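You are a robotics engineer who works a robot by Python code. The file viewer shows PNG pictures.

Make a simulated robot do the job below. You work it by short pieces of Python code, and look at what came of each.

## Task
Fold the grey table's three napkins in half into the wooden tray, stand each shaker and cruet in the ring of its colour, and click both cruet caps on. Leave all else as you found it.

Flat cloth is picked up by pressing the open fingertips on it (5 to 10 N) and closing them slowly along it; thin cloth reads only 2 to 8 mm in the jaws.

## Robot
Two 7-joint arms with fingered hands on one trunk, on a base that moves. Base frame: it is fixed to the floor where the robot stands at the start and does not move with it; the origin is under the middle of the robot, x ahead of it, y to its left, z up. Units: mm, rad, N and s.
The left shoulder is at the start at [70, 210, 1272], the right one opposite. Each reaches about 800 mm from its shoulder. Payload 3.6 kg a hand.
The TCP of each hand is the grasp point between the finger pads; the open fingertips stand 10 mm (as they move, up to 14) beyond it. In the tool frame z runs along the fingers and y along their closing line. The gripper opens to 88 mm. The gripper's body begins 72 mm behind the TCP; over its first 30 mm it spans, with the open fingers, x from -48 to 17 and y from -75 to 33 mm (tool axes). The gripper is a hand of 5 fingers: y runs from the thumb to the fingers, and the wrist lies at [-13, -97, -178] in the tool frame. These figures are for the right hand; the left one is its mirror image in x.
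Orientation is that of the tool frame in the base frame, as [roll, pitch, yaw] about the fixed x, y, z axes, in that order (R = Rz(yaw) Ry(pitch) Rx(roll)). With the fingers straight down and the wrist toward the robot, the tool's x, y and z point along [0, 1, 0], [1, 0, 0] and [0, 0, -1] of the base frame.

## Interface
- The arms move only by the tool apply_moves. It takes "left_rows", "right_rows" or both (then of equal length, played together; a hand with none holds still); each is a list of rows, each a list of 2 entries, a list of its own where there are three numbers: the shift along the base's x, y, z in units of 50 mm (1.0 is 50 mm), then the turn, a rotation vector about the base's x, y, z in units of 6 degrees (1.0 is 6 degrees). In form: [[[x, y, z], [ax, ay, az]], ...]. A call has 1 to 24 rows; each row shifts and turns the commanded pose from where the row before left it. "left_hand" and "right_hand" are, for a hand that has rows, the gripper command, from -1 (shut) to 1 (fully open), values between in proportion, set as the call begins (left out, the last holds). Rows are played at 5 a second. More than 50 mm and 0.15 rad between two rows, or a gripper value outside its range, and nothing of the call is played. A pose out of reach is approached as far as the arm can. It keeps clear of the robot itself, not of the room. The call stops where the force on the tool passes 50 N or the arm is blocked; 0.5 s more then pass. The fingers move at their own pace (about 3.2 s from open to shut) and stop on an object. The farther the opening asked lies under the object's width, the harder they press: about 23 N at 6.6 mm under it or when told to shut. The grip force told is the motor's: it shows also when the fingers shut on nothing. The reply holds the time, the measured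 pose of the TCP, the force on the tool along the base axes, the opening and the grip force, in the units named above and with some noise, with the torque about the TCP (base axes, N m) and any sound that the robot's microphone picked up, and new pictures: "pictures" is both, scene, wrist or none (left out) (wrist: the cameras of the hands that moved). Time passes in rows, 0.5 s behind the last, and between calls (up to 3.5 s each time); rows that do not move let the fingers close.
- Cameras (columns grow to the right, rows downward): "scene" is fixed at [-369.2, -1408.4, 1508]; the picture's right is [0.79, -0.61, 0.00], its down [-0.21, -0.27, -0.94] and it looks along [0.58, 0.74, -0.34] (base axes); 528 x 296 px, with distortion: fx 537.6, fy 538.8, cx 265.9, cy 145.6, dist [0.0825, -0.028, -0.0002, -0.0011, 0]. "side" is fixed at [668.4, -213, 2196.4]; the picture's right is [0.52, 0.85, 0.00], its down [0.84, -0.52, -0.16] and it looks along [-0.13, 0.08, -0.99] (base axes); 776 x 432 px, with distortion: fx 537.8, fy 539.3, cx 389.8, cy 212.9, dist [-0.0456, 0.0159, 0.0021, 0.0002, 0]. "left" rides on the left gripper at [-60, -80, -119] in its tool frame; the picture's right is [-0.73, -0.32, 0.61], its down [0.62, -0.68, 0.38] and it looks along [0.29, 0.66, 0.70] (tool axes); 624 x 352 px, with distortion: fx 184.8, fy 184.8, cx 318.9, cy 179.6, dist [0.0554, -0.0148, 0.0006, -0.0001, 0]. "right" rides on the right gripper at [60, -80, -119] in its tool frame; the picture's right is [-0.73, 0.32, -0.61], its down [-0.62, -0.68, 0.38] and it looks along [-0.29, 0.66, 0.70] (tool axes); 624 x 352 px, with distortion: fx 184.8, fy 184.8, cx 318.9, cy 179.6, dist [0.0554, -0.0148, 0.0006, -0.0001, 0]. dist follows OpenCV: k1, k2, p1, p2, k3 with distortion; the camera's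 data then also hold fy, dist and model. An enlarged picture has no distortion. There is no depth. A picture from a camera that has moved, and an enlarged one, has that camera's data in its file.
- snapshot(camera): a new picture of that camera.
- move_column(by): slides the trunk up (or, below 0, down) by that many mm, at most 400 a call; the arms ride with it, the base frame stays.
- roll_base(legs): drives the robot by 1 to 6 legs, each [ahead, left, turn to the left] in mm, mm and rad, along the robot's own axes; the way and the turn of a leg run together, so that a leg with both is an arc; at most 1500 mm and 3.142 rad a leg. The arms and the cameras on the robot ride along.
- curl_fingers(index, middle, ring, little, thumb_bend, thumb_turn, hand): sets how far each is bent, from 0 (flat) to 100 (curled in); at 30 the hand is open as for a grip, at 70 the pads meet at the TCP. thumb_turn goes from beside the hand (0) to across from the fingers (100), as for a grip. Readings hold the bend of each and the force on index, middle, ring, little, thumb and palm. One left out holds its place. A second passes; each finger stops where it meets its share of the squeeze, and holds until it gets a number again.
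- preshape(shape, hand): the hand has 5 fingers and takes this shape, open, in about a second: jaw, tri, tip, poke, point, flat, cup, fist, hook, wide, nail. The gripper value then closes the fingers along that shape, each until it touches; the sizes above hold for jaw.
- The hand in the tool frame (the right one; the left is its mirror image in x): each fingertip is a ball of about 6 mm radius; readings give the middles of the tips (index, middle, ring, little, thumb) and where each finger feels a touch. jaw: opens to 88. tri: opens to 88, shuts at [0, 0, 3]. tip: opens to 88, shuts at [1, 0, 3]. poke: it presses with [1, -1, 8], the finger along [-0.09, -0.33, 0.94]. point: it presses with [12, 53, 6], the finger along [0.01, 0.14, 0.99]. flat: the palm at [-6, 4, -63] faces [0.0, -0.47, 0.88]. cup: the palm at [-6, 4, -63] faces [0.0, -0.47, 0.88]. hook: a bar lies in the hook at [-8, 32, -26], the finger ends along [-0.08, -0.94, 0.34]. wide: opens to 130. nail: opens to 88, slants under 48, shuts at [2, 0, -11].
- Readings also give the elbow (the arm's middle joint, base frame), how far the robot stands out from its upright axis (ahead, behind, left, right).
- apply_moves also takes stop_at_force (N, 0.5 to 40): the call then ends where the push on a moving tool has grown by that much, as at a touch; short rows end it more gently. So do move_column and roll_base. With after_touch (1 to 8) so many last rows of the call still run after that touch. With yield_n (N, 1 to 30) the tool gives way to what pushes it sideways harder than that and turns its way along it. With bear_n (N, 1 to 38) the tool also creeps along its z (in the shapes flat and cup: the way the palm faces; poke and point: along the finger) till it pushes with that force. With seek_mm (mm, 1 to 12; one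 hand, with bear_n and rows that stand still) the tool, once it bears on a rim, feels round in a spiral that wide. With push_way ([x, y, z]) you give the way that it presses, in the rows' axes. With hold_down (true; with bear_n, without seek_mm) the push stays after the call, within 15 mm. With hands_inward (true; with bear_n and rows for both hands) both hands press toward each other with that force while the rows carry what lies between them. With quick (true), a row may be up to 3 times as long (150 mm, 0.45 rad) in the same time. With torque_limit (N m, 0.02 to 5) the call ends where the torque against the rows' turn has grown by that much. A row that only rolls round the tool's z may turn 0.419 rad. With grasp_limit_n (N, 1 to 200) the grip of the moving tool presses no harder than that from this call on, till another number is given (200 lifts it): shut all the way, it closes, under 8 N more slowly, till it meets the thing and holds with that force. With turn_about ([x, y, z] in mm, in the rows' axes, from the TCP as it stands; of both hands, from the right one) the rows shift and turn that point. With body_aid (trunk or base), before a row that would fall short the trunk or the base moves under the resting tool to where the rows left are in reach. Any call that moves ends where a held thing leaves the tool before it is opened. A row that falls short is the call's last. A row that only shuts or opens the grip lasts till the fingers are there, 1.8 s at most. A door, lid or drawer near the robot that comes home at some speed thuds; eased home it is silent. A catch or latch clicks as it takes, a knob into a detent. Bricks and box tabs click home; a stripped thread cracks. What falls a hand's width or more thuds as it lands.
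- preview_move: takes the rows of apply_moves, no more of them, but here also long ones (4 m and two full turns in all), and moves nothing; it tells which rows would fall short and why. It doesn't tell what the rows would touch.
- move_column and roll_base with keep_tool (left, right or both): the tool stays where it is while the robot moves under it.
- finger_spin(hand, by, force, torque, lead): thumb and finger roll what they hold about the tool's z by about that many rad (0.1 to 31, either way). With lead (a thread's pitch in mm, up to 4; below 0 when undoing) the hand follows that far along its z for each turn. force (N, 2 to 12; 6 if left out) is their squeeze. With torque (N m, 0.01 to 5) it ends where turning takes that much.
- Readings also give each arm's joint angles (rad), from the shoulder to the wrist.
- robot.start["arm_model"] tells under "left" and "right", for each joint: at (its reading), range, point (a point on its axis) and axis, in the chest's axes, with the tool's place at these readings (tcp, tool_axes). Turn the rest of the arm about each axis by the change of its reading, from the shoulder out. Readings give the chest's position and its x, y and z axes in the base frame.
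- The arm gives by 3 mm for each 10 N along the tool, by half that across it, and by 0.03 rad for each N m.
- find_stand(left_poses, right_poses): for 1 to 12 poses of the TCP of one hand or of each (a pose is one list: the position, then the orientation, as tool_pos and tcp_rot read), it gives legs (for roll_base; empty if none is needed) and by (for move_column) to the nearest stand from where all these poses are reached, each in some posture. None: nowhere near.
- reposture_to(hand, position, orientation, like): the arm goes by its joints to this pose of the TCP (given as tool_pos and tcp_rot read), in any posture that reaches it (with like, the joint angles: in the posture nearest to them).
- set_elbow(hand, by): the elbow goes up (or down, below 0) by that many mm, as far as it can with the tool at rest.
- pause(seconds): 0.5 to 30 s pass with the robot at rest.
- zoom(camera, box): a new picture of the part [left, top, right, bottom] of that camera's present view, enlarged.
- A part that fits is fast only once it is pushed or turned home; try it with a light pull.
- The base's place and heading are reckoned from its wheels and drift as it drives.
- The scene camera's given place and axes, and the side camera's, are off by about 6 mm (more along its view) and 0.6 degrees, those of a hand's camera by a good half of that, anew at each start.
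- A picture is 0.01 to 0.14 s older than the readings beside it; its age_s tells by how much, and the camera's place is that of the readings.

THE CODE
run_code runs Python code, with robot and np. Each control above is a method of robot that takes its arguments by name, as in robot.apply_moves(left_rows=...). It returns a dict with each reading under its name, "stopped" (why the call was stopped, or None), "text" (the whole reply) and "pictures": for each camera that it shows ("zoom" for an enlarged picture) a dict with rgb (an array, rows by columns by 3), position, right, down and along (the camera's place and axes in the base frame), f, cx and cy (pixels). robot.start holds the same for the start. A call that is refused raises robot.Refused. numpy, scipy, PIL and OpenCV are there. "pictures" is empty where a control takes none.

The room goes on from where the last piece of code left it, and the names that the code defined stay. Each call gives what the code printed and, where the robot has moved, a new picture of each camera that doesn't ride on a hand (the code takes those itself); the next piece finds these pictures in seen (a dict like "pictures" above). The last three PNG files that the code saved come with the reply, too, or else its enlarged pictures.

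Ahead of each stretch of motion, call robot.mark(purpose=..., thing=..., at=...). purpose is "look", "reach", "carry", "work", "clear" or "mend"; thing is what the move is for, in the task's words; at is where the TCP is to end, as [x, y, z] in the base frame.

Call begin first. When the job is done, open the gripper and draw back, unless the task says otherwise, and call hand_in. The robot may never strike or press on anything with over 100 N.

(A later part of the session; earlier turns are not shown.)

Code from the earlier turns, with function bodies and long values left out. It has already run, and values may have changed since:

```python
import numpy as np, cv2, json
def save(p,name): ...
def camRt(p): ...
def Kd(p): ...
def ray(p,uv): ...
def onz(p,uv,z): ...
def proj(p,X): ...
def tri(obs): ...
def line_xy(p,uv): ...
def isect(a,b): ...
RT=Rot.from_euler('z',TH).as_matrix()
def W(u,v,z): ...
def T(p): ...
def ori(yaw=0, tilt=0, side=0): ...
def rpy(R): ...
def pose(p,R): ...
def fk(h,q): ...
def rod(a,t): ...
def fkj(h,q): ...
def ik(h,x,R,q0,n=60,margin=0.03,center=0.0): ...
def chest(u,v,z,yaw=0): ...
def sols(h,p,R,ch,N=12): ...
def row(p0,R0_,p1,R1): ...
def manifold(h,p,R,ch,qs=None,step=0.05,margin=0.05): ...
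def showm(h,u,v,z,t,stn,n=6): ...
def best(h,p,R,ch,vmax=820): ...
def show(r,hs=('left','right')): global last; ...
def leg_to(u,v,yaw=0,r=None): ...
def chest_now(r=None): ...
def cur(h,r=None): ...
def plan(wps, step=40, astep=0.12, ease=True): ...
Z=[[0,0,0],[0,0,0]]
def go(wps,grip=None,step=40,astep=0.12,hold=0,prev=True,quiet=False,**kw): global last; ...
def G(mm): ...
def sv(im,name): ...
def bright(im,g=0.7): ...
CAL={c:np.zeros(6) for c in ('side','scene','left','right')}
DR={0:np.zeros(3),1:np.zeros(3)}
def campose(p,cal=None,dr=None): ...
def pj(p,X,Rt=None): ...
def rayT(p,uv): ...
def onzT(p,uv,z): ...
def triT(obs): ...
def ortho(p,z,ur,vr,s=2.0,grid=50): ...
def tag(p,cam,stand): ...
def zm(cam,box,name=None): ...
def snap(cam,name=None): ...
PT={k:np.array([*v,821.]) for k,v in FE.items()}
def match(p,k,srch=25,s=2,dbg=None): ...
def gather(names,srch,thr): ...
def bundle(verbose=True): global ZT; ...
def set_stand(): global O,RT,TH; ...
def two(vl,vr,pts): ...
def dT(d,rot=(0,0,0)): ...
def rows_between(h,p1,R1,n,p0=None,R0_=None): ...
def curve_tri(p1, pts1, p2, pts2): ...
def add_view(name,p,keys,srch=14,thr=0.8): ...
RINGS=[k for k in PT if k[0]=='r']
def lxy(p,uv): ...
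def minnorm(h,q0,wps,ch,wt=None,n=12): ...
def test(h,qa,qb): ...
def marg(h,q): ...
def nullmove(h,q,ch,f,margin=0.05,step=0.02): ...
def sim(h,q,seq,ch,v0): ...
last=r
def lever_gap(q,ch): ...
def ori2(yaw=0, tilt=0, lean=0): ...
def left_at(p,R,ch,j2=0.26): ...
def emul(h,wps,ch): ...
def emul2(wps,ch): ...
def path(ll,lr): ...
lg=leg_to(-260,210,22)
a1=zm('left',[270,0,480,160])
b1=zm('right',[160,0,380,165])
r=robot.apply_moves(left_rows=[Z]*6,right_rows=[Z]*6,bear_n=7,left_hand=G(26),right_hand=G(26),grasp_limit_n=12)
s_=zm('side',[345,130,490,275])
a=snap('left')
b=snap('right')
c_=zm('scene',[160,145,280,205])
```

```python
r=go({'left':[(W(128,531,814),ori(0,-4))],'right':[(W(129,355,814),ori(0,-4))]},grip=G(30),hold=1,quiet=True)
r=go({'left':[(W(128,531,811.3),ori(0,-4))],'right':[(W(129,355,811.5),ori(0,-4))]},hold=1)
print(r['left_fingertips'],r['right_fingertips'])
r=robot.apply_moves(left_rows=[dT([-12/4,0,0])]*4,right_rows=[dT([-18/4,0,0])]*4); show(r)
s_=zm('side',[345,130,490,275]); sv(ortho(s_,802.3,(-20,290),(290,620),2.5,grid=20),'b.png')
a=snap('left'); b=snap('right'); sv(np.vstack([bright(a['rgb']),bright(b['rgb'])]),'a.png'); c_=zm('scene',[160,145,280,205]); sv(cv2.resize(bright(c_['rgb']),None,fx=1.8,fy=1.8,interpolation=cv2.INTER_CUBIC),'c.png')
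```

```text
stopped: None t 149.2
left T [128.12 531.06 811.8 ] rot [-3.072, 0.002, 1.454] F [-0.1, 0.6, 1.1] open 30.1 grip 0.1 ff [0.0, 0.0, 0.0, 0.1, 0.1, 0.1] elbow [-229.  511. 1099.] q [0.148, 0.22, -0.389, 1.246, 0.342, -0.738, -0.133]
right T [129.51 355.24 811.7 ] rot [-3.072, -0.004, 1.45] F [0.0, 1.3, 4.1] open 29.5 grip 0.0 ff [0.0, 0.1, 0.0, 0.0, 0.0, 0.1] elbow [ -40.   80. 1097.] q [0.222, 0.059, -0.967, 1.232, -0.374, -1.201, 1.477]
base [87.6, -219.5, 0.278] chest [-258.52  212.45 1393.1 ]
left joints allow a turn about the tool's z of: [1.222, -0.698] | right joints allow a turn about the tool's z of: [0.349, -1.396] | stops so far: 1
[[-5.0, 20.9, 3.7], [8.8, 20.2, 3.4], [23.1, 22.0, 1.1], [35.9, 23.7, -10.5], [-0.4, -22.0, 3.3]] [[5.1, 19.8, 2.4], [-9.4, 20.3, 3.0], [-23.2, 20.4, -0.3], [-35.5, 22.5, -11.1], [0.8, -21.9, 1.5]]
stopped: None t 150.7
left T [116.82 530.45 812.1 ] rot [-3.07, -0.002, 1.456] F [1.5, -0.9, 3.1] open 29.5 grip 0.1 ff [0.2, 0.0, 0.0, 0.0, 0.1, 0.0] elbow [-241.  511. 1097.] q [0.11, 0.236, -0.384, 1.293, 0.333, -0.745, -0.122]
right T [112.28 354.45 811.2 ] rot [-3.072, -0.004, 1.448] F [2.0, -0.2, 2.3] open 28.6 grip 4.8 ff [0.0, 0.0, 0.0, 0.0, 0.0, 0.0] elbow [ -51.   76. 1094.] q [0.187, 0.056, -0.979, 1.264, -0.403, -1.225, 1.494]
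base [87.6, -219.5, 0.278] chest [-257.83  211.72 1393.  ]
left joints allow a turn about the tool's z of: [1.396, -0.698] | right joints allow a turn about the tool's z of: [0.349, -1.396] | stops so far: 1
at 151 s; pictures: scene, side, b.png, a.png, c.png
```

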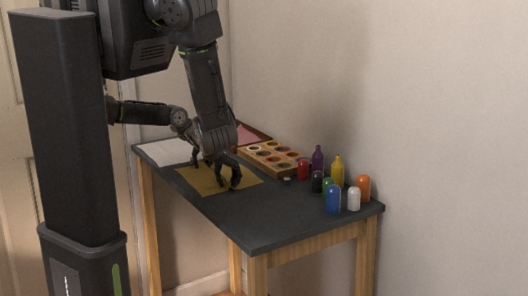

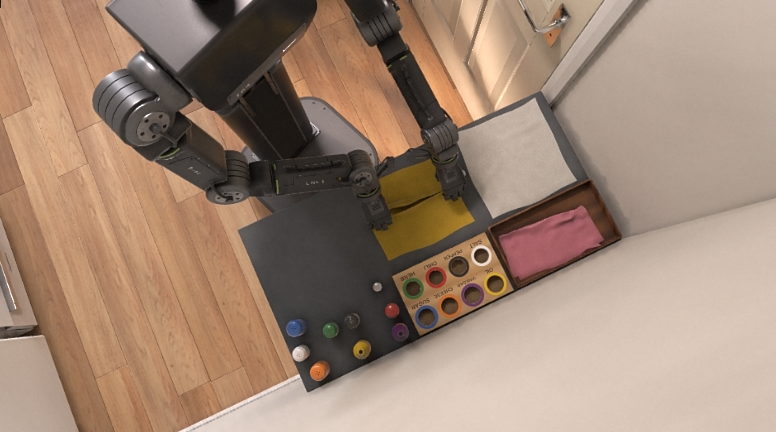

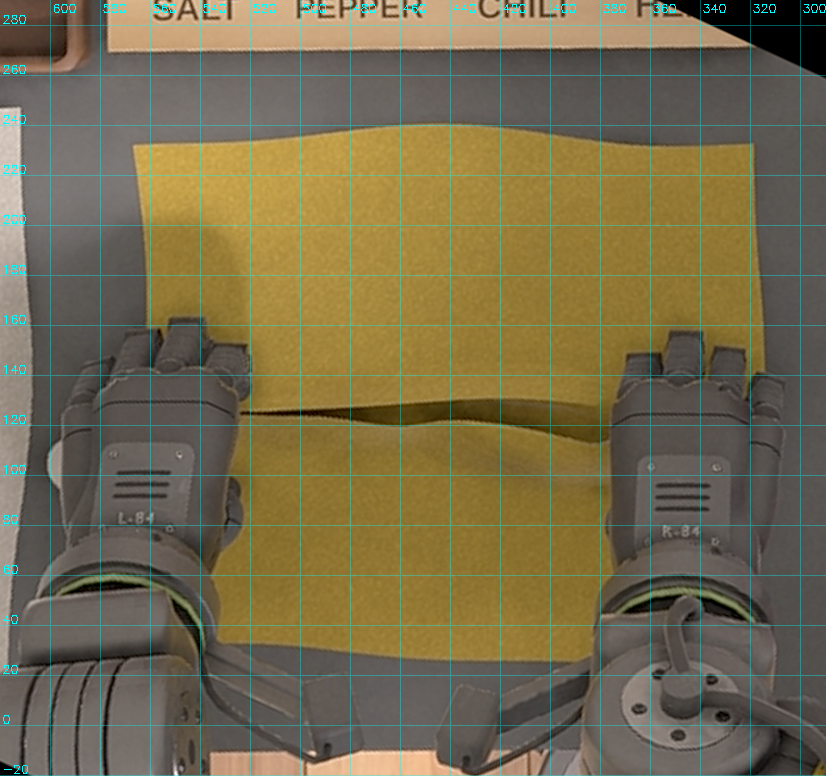

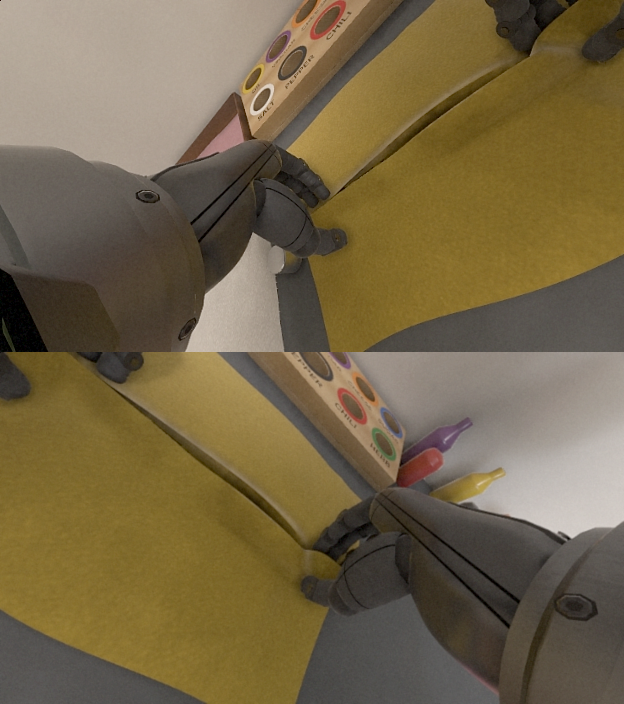

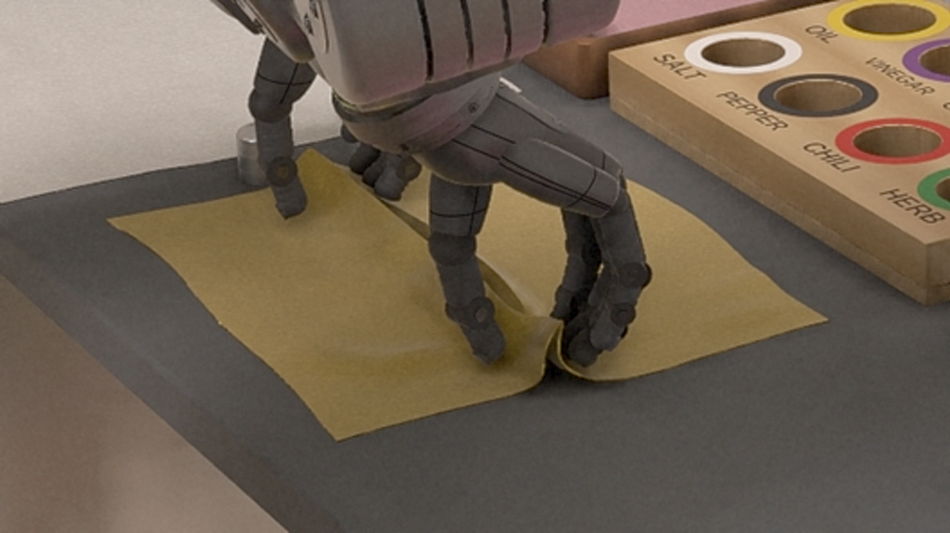

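```python
a=zm('right',[0,0,190,110]); b=zm('left',[280,150,400,270]); sv(np.vstack([bright(a['rgb']),bright(b['rgb'])]),'a.png'); c_=zm('scene',[185,155,250,195]); sv(cv2.resize(bright(c_['rgb']),None,fx=1.8,fy=1.8,interpolation=cv2.INTER_CUBIC),'c.png')
a2=zm('left',[440,0,624,110]); sv(bright(a2['rgb']),'b.png')
```

```text
at 151 s; pictures: a.png, c.png, b.png
```

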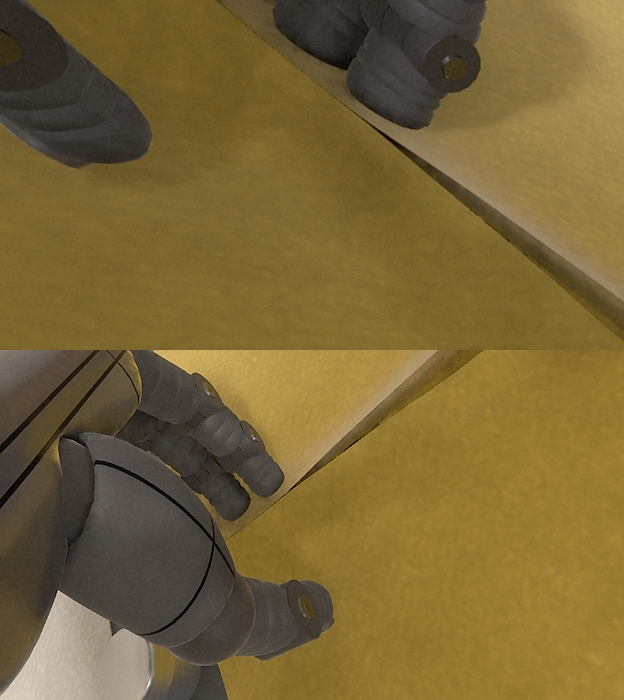

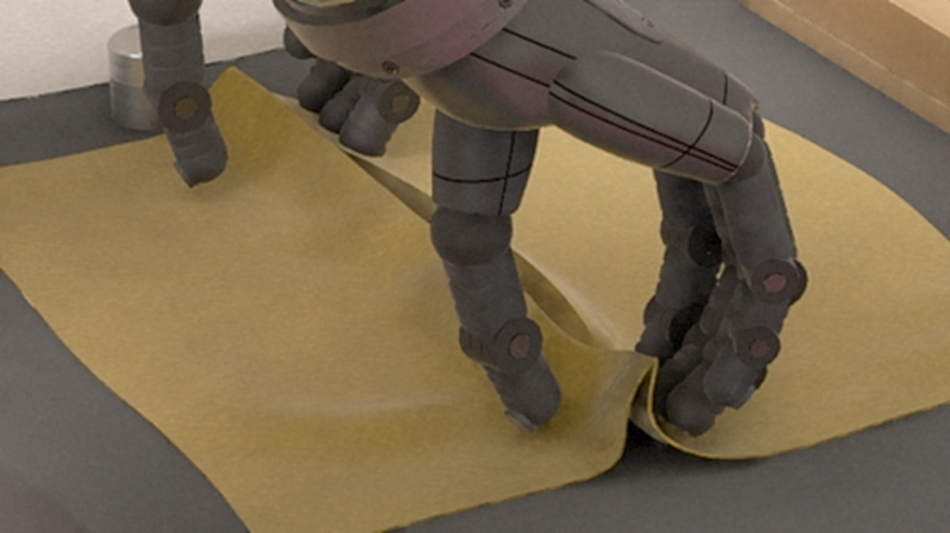

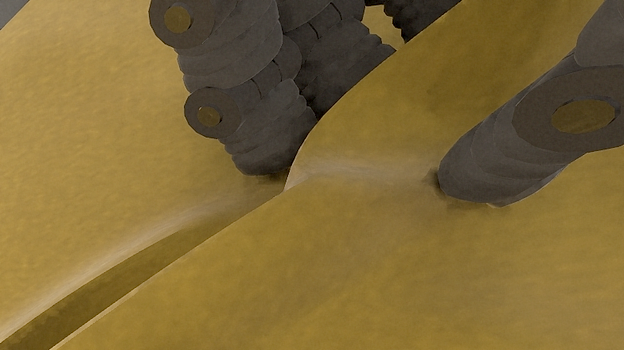

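```python
c2=zm('scene',[160,145,280,205]); sv(cv2.resize(bright(c2['rgb']),None,fx=1.8,fy=1.8,interpolation=cv2.INTER_CUBIC),'c.png')
def onv(p,uv,v):
    t,d=rayT(p,uv); return t+d*(v-t[1])/d[1]
print('near R corner',onzT(c2,(338/1.8,440/1.8),802.3),'near L corner',onzT(c2,(108/1.8,217/1.8),802.3),'far R',onzT(c2,(828/1.8,320/1.8),802.3))
pts=[(385,533),(500,500),(600,473),(622,455),(630,400),(655,358),(650,415),(680,447),(740,458),(850,430),(950,404)]
P=np.array([onv(c_,(x/1.8,y/1.8),317) for x,y in pts]); print(P, np.cumsum(np.linalg.norm(np.diff(P,axis=0),axis=1)))
print('left peak',onv(c_,(232/1.8,66/1.8),566))
```

```text
near R corner [ 19.75 324.46 802.3 ] near L corner [ 30.71 575.18 802.3 ] far R [231.66 317.57 802.3 ]
[[ 42.58 317.   805.62]
 [ 71.46 317.   806.33]
 [ 96.97 317.   806.53]
 [102.76 317.   809.58]
 [105.35 317.   822.7 ]
 [112.13 317.   831.5 ]
 [110.3  317.   817.71]
 [117.7  317.   807.8 ]
 [133.14 317.   801.1 ]
 [162.28 317.   800.85]
 [189.22 317.   800.76]] [ 28.89  54.4   60.94  74.31  85.43  99.34 111.7  128.54 157.68 184.62]
left peak [121.38 566.   817.32]
at 151 s; pictures: c.png
```

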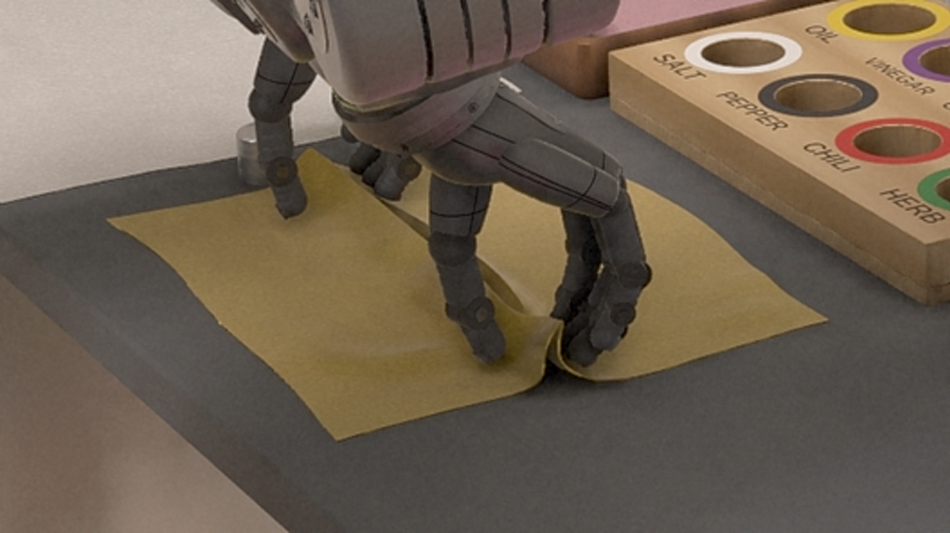

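```python
robot.mark(purpose='mend',thing='yellow napkin',at=list(W(113,531,810)))
r=go({'left':[(W(115,531,810.5),ori())],'right':[(W(112,355,810.5),ori(0,0.5))]},hold=1,quiet=True)
r=robot.apply_moves(left_rows=[dT([-0.5,0,0])]*6+[Z]*4,right_rows=[Z]*10,bear_n=6,left_hand=G(82),right_hand=G(74)); show(r); print(r['left_fingertips'],r['right_fingertips'])
s_=zm('side',[345,130,490,275]); sv(ortho(s_,802.3,(-20,290),(290,620),2.5,grid=20),'b.png')
a=snap('left'); b=snap('right'); sv(np.vstack([bright(a['rgb']),bright(b['rgb'])]),'a.png'); c_=zm('scene',[160,145,280,205]); sv(cv2.resize(bright(c_['rgb']),None,fx=1.8,fy=1.8,interpolation=cv2.INTER_CUBIC),'c.png')
```

```text
stopped: None t 155.7
left T [112.25 531.63 809.9 ] rot [3.14, 0.0, 1.454] F [0.7, -1.0, 6.5] open 79.2 grip 0.2 ff [0.1, 0.0, 0.0, 0.0, 0.1, 0.0] elbow [-256.  511. 1096.] q [0.07, 0.255, -0.38, 1.307, 0.365, -0.644, -0.145]
right T [111.54 355.67 809.9 ] rot [3.129, 0.005, 1.459] F [-0.2, -0.1, 6.0] open 65.6 grip 0.8 ff [0.0, 0.0, 0.0, 0.0, 0.1, 0.0] elbow [ -55.   79. 1093.] q [0.178, 0.045, -1.011, 1.236, -0.506, -1.215, 1.553]
base [87.6, -219.5, 0.278] chest [-259.32  211.55 1393.1 ]
left joints allow a turn about the tool's z of: [1.396, -0.524] | right joints allow a turn about the tool's z of: [0.349, -1.571] | stops so far: 1
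[[-4.8, 42.7, 4.4], [8.6, 47.2, 2.8], [23.0, 38.5, 0.5], [36.1, 37.7, -10.9], [-0.1, -43.9, 3.2]] [[4.5, 37.3, 3.4], [-8.7, 41.3, 2.7], [-23.4, 35.1, 0.1], [-35.9, 36.8, -11.4], [0.3, -39.1, 2.0]]
at 156 s; pictures: scene, side, b.png, a.png, c.png
```

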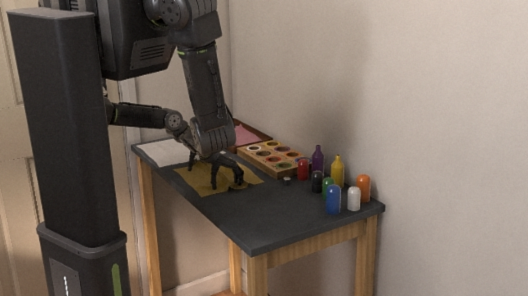

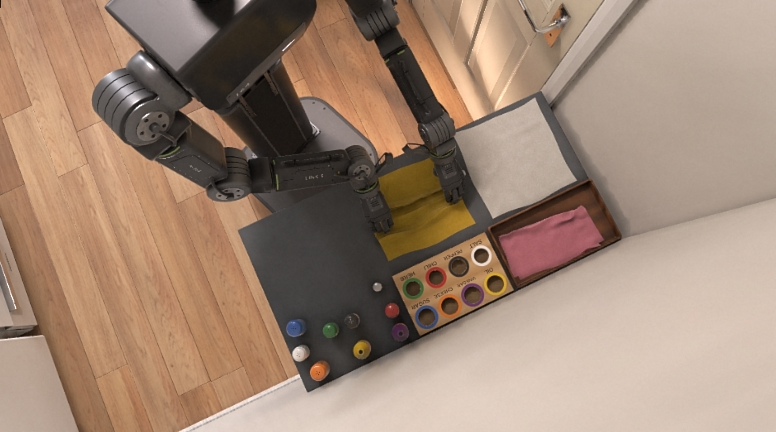

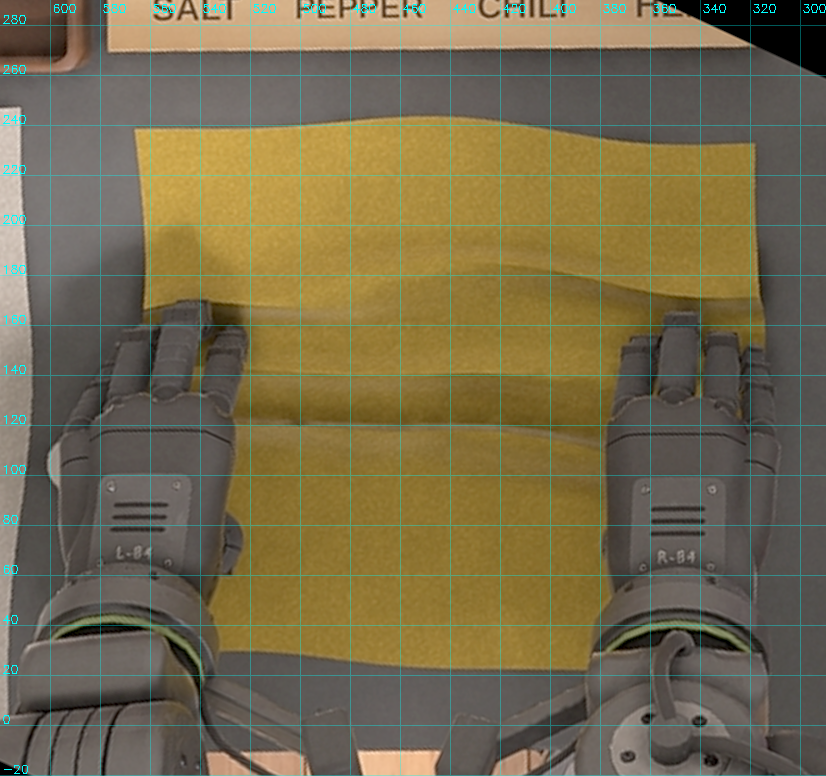

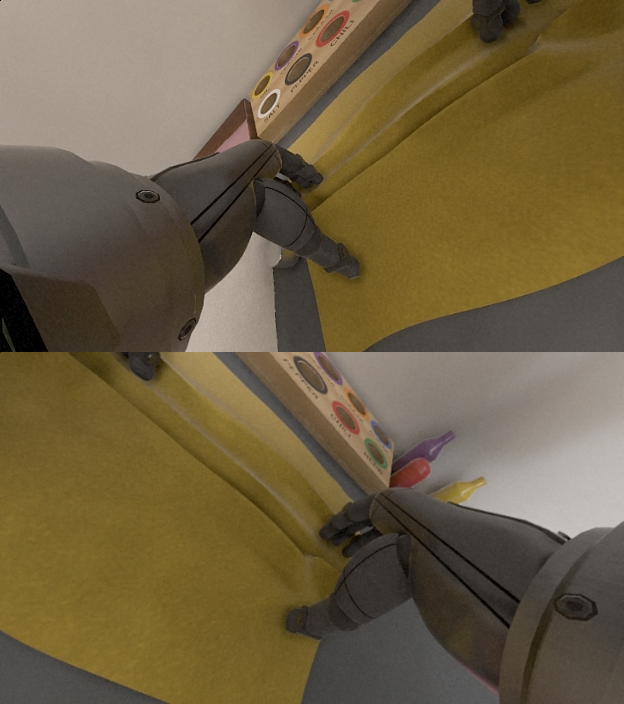

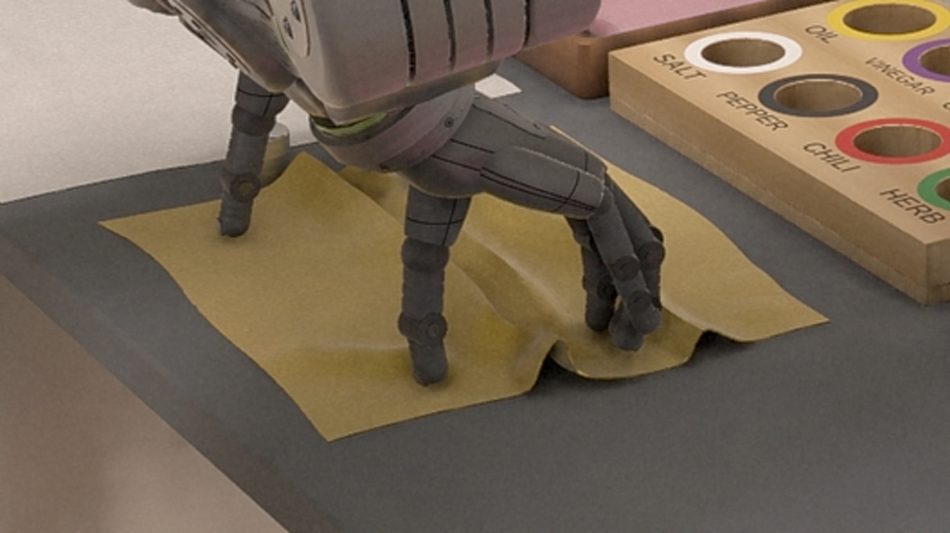

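```python
wp={'left':[(W(112,531,838),ori(0,0)),(W(32,531,838),ori(0,-3)),(W(32,531,813),ori(0,-4))],'right':[(W(111,355,838),ori(0,0)),(W(27,355,838),ori(15,-3)),(W(27,355,813),ori(15,-4))]}
wp2={h:wp[h]+[(wp[h][-1][0]+RT@np.array([-40,0,0]),wp[h][-1][1])] for h in wp}
rows=plan(wp2); print(robot.preview_move(left_rows=rows['left'],right_rows=rows['right'])['text'][:300])
```

```text
every row is in reach
left fingertips at the last pose, as now bent (base frame): [[414.0, 60.0, 803.0], [422.0, 73.0, 804.0], [415.0, 88.0, 808.0], [416.0, 101.0, 819.0], [330.0, 75.0, 811.0]]
right fingertips at the last pose, as now bent (base frame): [[385.0, -94.0, 806.0], [391.0, -107.0, 805.0
at 156 s; pictures: scene, side
```

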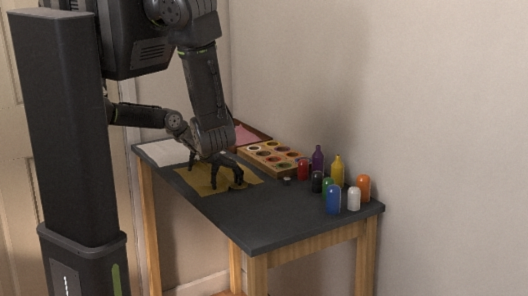

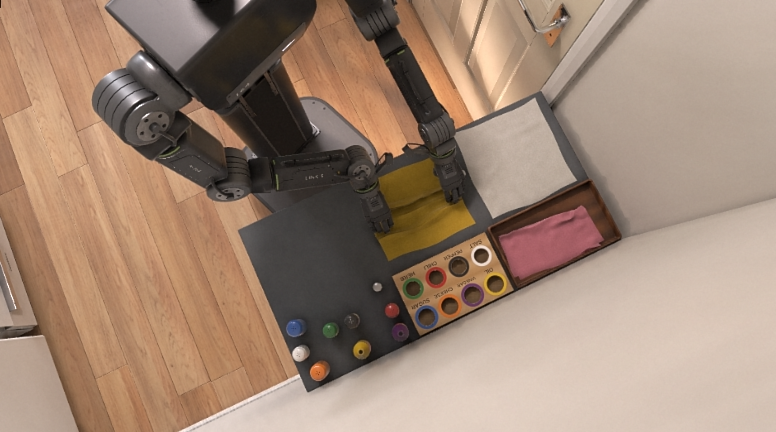

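```python
robot.mark(purpose='mend',thing='yellow napkin',at=list(W(-8,531,813)))
r=go({h:wp[h][:1] for h in wp},step=20,quiet=True)
r=go({h:wp[h][1:] for h in wp},grip=G(56),step=[30,12],quiet=True)
r=robot.apply_moves(left_rows=[Z]*3,right_rows=[Z]*3,bear_n=4); show(r)
r=robot.apply_moves(left_rows=[dT([-5,0,0])]*8,right_rows=[dT([-5,0,0])]*8,bear_n=4); show(r)
s_=zm('side',[345,130,490,275]); sv(ortho(s_,802.3,(-40,290),(290,620),2.5,grid=20),'b.png')
c_=zm('scene',[160,145,280,205]); sv(cv2.resize(bright(c_['rgb']),None,fx=1.8,fy=1.8,interpolation=cv2.INTER_CUBIC),'c.png')
```

```text
stopped: None t 159.5
left T [ 32.35 531.31 812.4 ] rot [-3.081, -0.002, 1.454] F [-0.1, -0.3, 3.5] open 56.5 grip 0.1 ff [0.0, 0.0, 0.1, 0.0, 0.1, 0.1] elbow [-326.  518. 1102.] q [-0.147, 0.356, -0.34, 1.552, 0.344, -0.714, -0.094]
right T [ 27.06 354.93 812.6 ] rot [-3.068, -0.003, 1.712] F [0.6, 1.1, 4.2] open 56.3 grip 0.1 ff [0.1, 0.0, 0.0, 0.0, 0.0, 0.1] elbow [ -78.   43. 1088.] q [0.073, 0.129, -1.124, 1.44, -0.454, -1.203, 1.4]
base [87.6, -219.5, 0.278] chest [-259.48  212.03 1393.4 ]
left joints allow a turn about the tool's z of: [3.142, -0.698] | right joints allow a turn about the tool's z of: [0.524, -1.571] | stops so far: 1
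stopped: None t 161.8
left T [ -7.51 531.32 812.7 ] rot [-3.082, -0.003, 1.455] F [2.1, -0.8, 3.9] open 56.3 grip 0.1 ff [0.0, 0.1, 0.0, 0.1, 0.0, 0.0] elbow [-362.  519. 1111.] q [-0.267, 0.41, -0.312, 1.644, 0.347, -0.677, -0.082]
right T [-12.85 354.42 812.5 ] rot [-3.068, -0.002, 1.71] F [1.3, 0.1, 2.0] open 56.5 grip 0.1 ff [0.0, 0.0, 0.0, 0.1, 0.0, 0.1] elbow [-101.   41. 1086.] q [0.003, 0.108, -1.159, 1.461, -0.532, -1.239, 1.443]
base [87.6, -219.5, 0.278] chest [-259.06  211.88 1393.4 ]
left joints allow a turn about the tool's z of: [3.665, -0.698] | right joints allow a turn about the tool's z of: [0.349, -1.745] | stops so far: 1
at 162 s; pictures: scene, side, b.png, c.png
```

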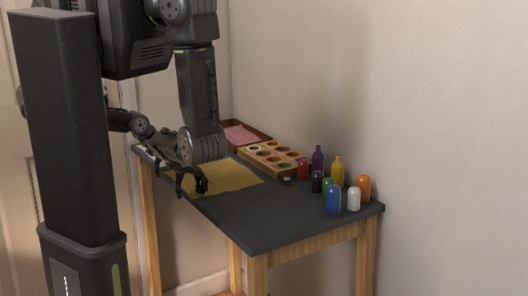

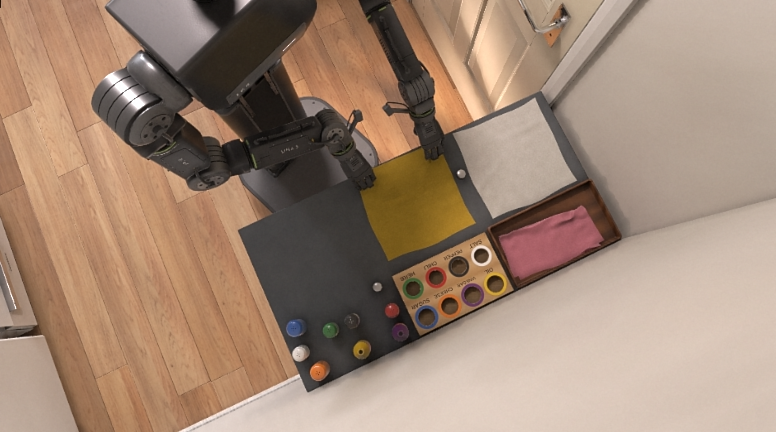

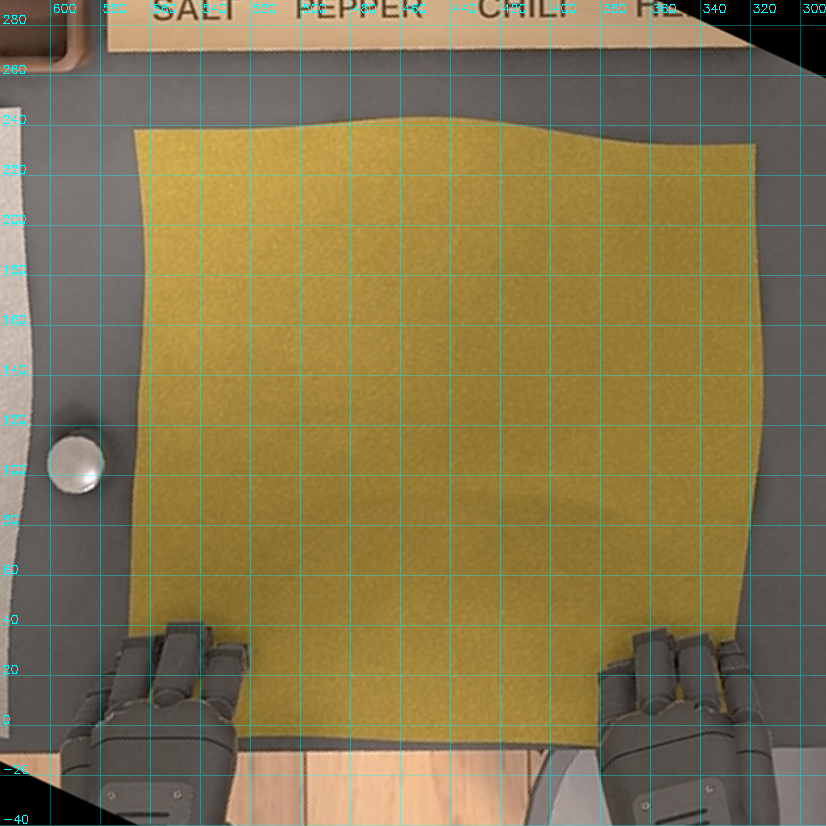

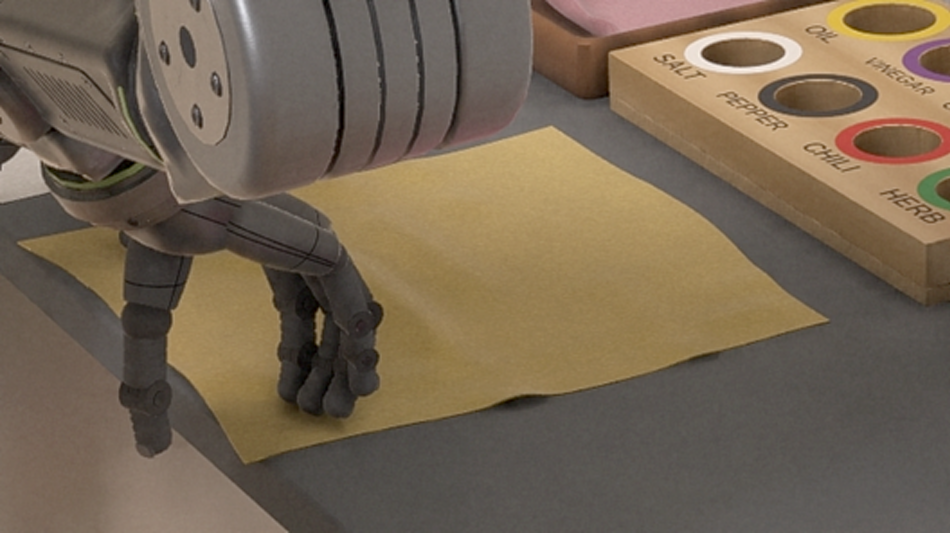

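```python
robot.mark(purpose='reach',thing='yellow napkin',at=list(W(115,526,810)))
r=go({'left':[(W(-5,530,830),ori(0,-2)),(W(112,526,832),ori()),(W(115,526,812),ori())],'right':[(W(-10,354,830),ori(12,-2)),(W(106,352,832),ori()),(W(109,352,812),ori(0,0.5))]},step=[15,35,12],quiet=True)
r=robot.apply_moves(left_rows=[Z]*4,right_rows=[Z]*4,bear_n=7); show(r); print(r['left_fingertips'],r['right_fingertips'],r['left_bend'],r['right_bend'])
B0={h:list(r[h+'_bend']) for h in ('left','right')}
robot.mark(purpose='work',thing='yellow napkin',at=list(W(115,526,810)))
def curlF(h,d):
    b=B0[h]; return robot.curl_fingers(hand=h,index=b[0]+d,middle=b[1]+d,ring=b[2]+d,little=b[3]+d)
def curlT(h,d): return robot.curl_fingers(hand=h,thumb_bend=B0[h][4]+d)
curlF('left',12); r=curlF('right',12); show(r); print(r['left_fingertips'],r['right_fingertips'],r['left_bend'],r['right_bend'])
s_=zm('side',[345,130,490,275]); sv(ortho(s_,802.3,(-40,290),(290,620),2.5,grid=20),'b.png')
c_=zm('scene',[160,145,280,205]); sv(cv2.resize(bright(c_['rgb']),None,fx=1.8,fy=1.8,interpolation=cv2.INTER_CUBIC),'c.png')
a=snap('left'); b=snap('right'); sv(np.vstack([bright(a['rgb']),bright(b['rgb'])]),'a.png')
```

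```text
stopped: None t 165.5
left T [114.19 525.31 810.6 ] rot [-3.138, 0.003, 1.459] F [-0.6, -0.2, 6.2] open 56.1 grip 0.1 ff [0.0, 0.0, 0.0, 0.0, 0.0, 0.0] elbow [-253.  510. 1095.] q [0.073, 0.244, -0.389, 1.311, 0.342, -0.656, -0.117]
right T [109.08 352.57 810.  ] rot [3.135, 0.0, 1.459] F [-0.6, -0.8, 6.6] open 56.1 grip 0.1 ff [0.0, 0.0, 0.0, 0.1, 0.1, 0.0] elbow [ -60.   75. 1091.] q [0.157, 0.051, -0.991, 1.257, -0.515, -1.211, 1.541]
base [87.6, -219.5, 0.278] chest [-259.69  211.3  1392.7 ]
left joints allow a turn about the tool's z of: [1.396, -0.524] | right joints allow a turn about the tool's z of: [0.349, -1.745] | stops so far: 1
[[-5.8, 33.7, 3.2], [9.6, 34.2, 3.2], [22.6, 34.5, -1.0], [36.3, 35.4, -9.9], [0.2, -35.2, 3.6]] [[5.8, 33.8, 3.6], [-10.7, 34.7, 3.1], [-23.0, 34.6, -0.2], [-36.1, 36.0, -10.9], [-0.1, -35.1, 2.7]] [45.0, 45.0, 45.0, 45.0, 44.0, 99.0] [45.0, 45.0, 44.0, 45.0, 44.0, 99.0]
stopped: None t 168.3
left T [116.41 525.27 810.7 ] rot [3.142, 0.005, 1.457] F [4.0, -1.5, 7.3] open 42.9 grip 0.0 ff [0.0, 0.0, 0.0, 0.1, 0.0, 0.0] elbow [-253.  510. 1095.] q [0.075, 0.246, -0.389, 1.311, 0.344, -0.651, -0.12]
right T [109.92 352.26 810.1 ] rot [3.129, -0.002, 1.461] F [2.6, 0.5, 6.5] open 41.4 grip 0.2 ff [0.1, 0.0, 0.0, 0.1, 0.0, 0.0] elbow [ -60.   74. 1091.] q [0.155, 0.052, -0.993, 1.26, -0.522, -1.211, 1.545]
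base [87.6, -219.5, 0.278] chest [-258.19  211.38 1392.7 ]
stops so far: 1
[[-4.5, 23.4, 3.6], [9.9, 30.1, 3.0], [22.7, 21.5, 0.4], [38.8, 38.6, -11.5], [0.2, -35.2, 3.6]] [[4.9, 22.3, 3.0], [-10.4, 30.7, 3.0], [-23.4, 22.0, 0.3], [-35.9, 25.2, -10.3], [0.3, -34.0, 1.4]] [54.0, 49.0, 56.0, 42.0, 45.0, 99.0] [55.0, 47.0, 56.0, 54.0, 48.0, 100.0]
at 168 s; pictures: scene, side, b.png, c.png, a.png
```

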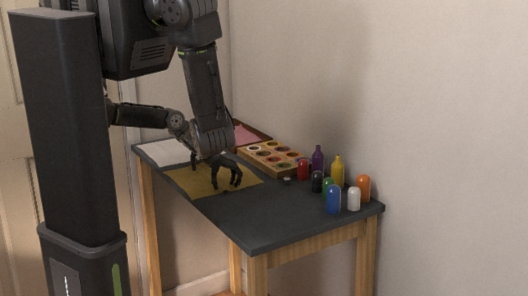

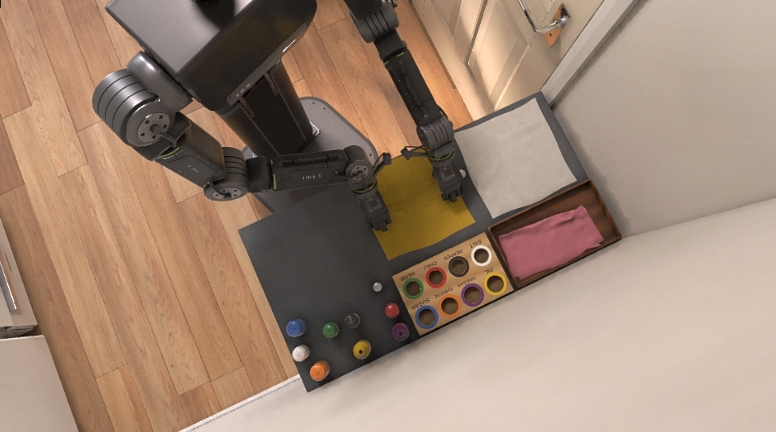

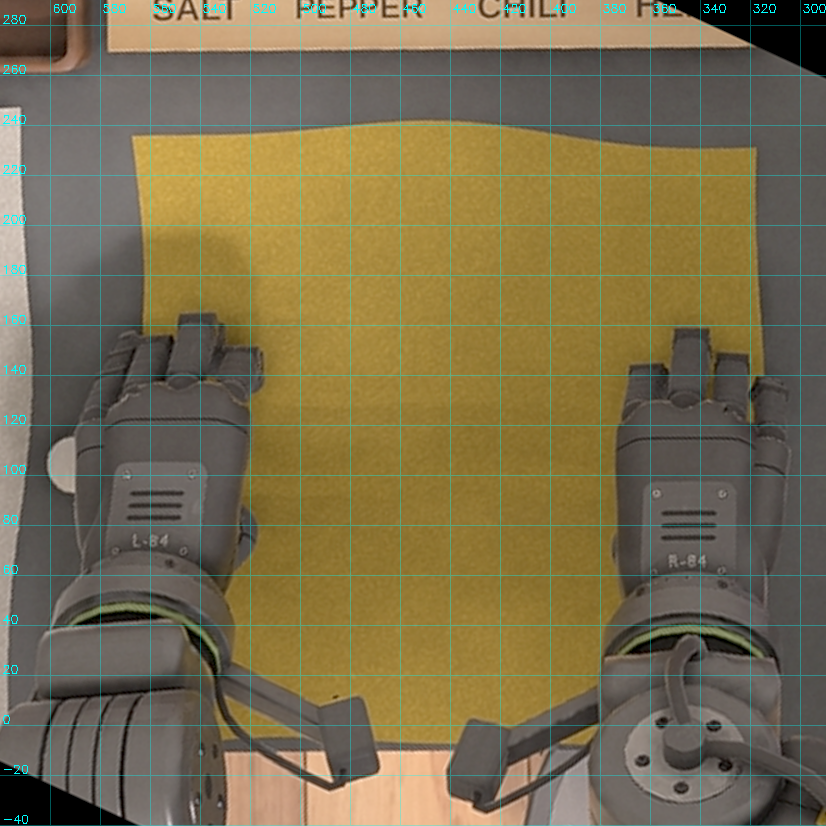

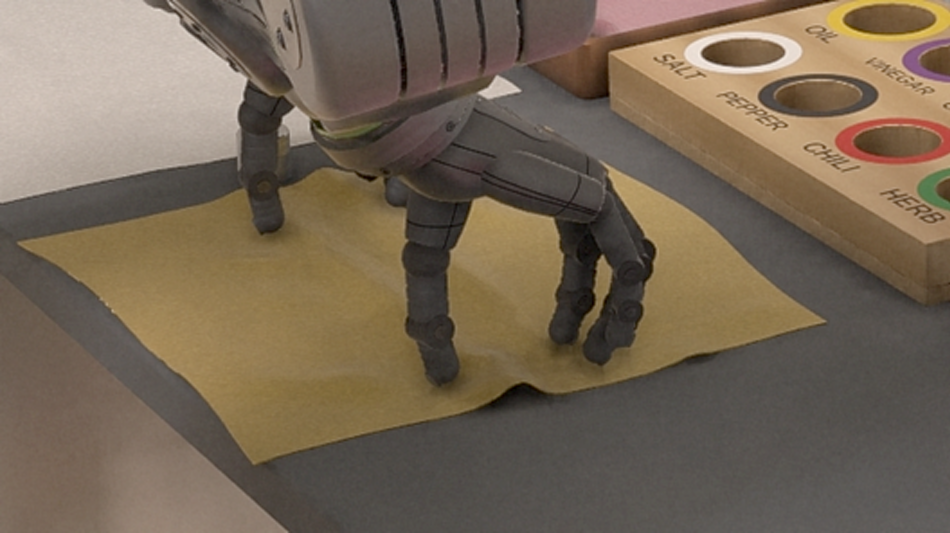

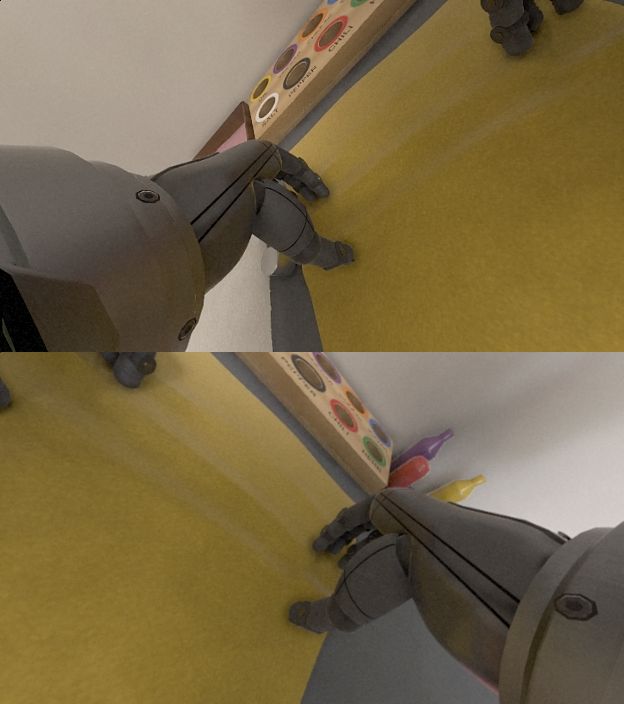

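```python
r=robot.apply_moves(left_rows=[dT([0,0,0.6]),Z],right_rows=[dT([0,0,0.5]),Z],grasp_limit_n=200); show(r)
curlF('left',13); r=curlF('right',13); show(r); print(r['left_fingertips'],r['right_fingertips'],r['left_bend'],r['right_bend'])
s_=zm('side',[345,130,490,275]); sv(ortho(s_,802.3,(-40,290),(290,620),2.5,grid=20),'b.png')
c_=zm('scene',[160,145,280,205]); sv(cv2.resize(bright(c_['rgb']),None,fx=1.8,fy=1.8,interpolation=cv2.INTER_CUBIC),'c.png')
a=snap('left'); b=snap('right'); sv(np.vstack([bright(a['rgb']),bright(b['rgb'])]),'a.png')
```

```text
stopped: stopped in row 2 (left hand): the held thing left the tool; the commanded pose is now the measured one t 169.7
left T [115.09 525.42 811.1 ] rot [-3.14, 0.005, 1.457] F [0.0, 0.0, -0.2] open 41.4 grip 0.0 ff [0.0, 0.0, 0.0, 0.0, 0.0, 0.1] elbow [-254.  510. 1095.] q [0.07, 0.246, -0.389, 1.321, 0.339, -0.658, -0.115]
right T [110.49 352.53 810.9 ] rot [3.124, 0.002, 1.461] F [-0.2, 0.5, 0.0] open 38.9 grip 0.1 ff [0.0, 0.1, 0.1, 0.0, 0.0, 0.0] elbow [ -61.   73. 1091.] q [0.155, 0.054, -0.995, 1.265, -0.527, -1.215, 1.543]
base [87.5, -219.5, 0.28] chest [-258.24  212.68 1392.3 ]
left joints allow a turn about the tool's z of: [1.571, -0.524] | right joints allow a turn about the tool's z of: [0.349, -1.92] | stops so far: 1 | stopped in row 2 (left hand): the held thing left the tool; the commanded pose is now the measured one
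stopped: None t 172.3
left T [115.48 526.37 811.  ] rot [-3.138, 0.005, 1.457] F [-0.3, -0.3, 0.1] open 40.5 grip 0.1 ff [0.1, 0.0, 0.0, 0.1, 0.1, 0.0] elbow [-253.  510. 1095.] q [0.072, 0.248, -0.389, 1.316, 0.344, -0.656, -0.119]
right T [110.71 352.36 810.5 ] rot [3.126, 0.002, 1.461] F [0.1, 0.4, 0.1] open 37.8 grip 0.1 ff [0.0, 0.1, 0.1, 0.1, 0.0, 0.1] elbow [ -60.   74. 1091.] q [0.155, 0.054, -0.993, 1.262, -0.525, -1.211, 1.543]
base [87.6, -219.5, 0.278] chest [-258.11  212.39 1392.6 ]
stops so far: 1
[[-5.6, 20.8, 2.7], [10.2, 21.4, 3.0], [23.4, 20.4, 0.1], [35.6, 23.0, -9.9], [0.2, -35.2, 3.6]] [[5.1, 20.2, 3.3], [-10.4, 19.8, 3.5], [-23.4, 22.0, 0.3], [-35.0, 21.9, -9.2], [-0.2, -32.1, 1.4]] [57.0, 57.0, 57.0, 57.0, 46.0, 99.0] [57.0, 57.0, 56.0, 56.0, 51.0, 100.0]
at 172 s; pictures: scene, side, b.png, c.png, a.png
```

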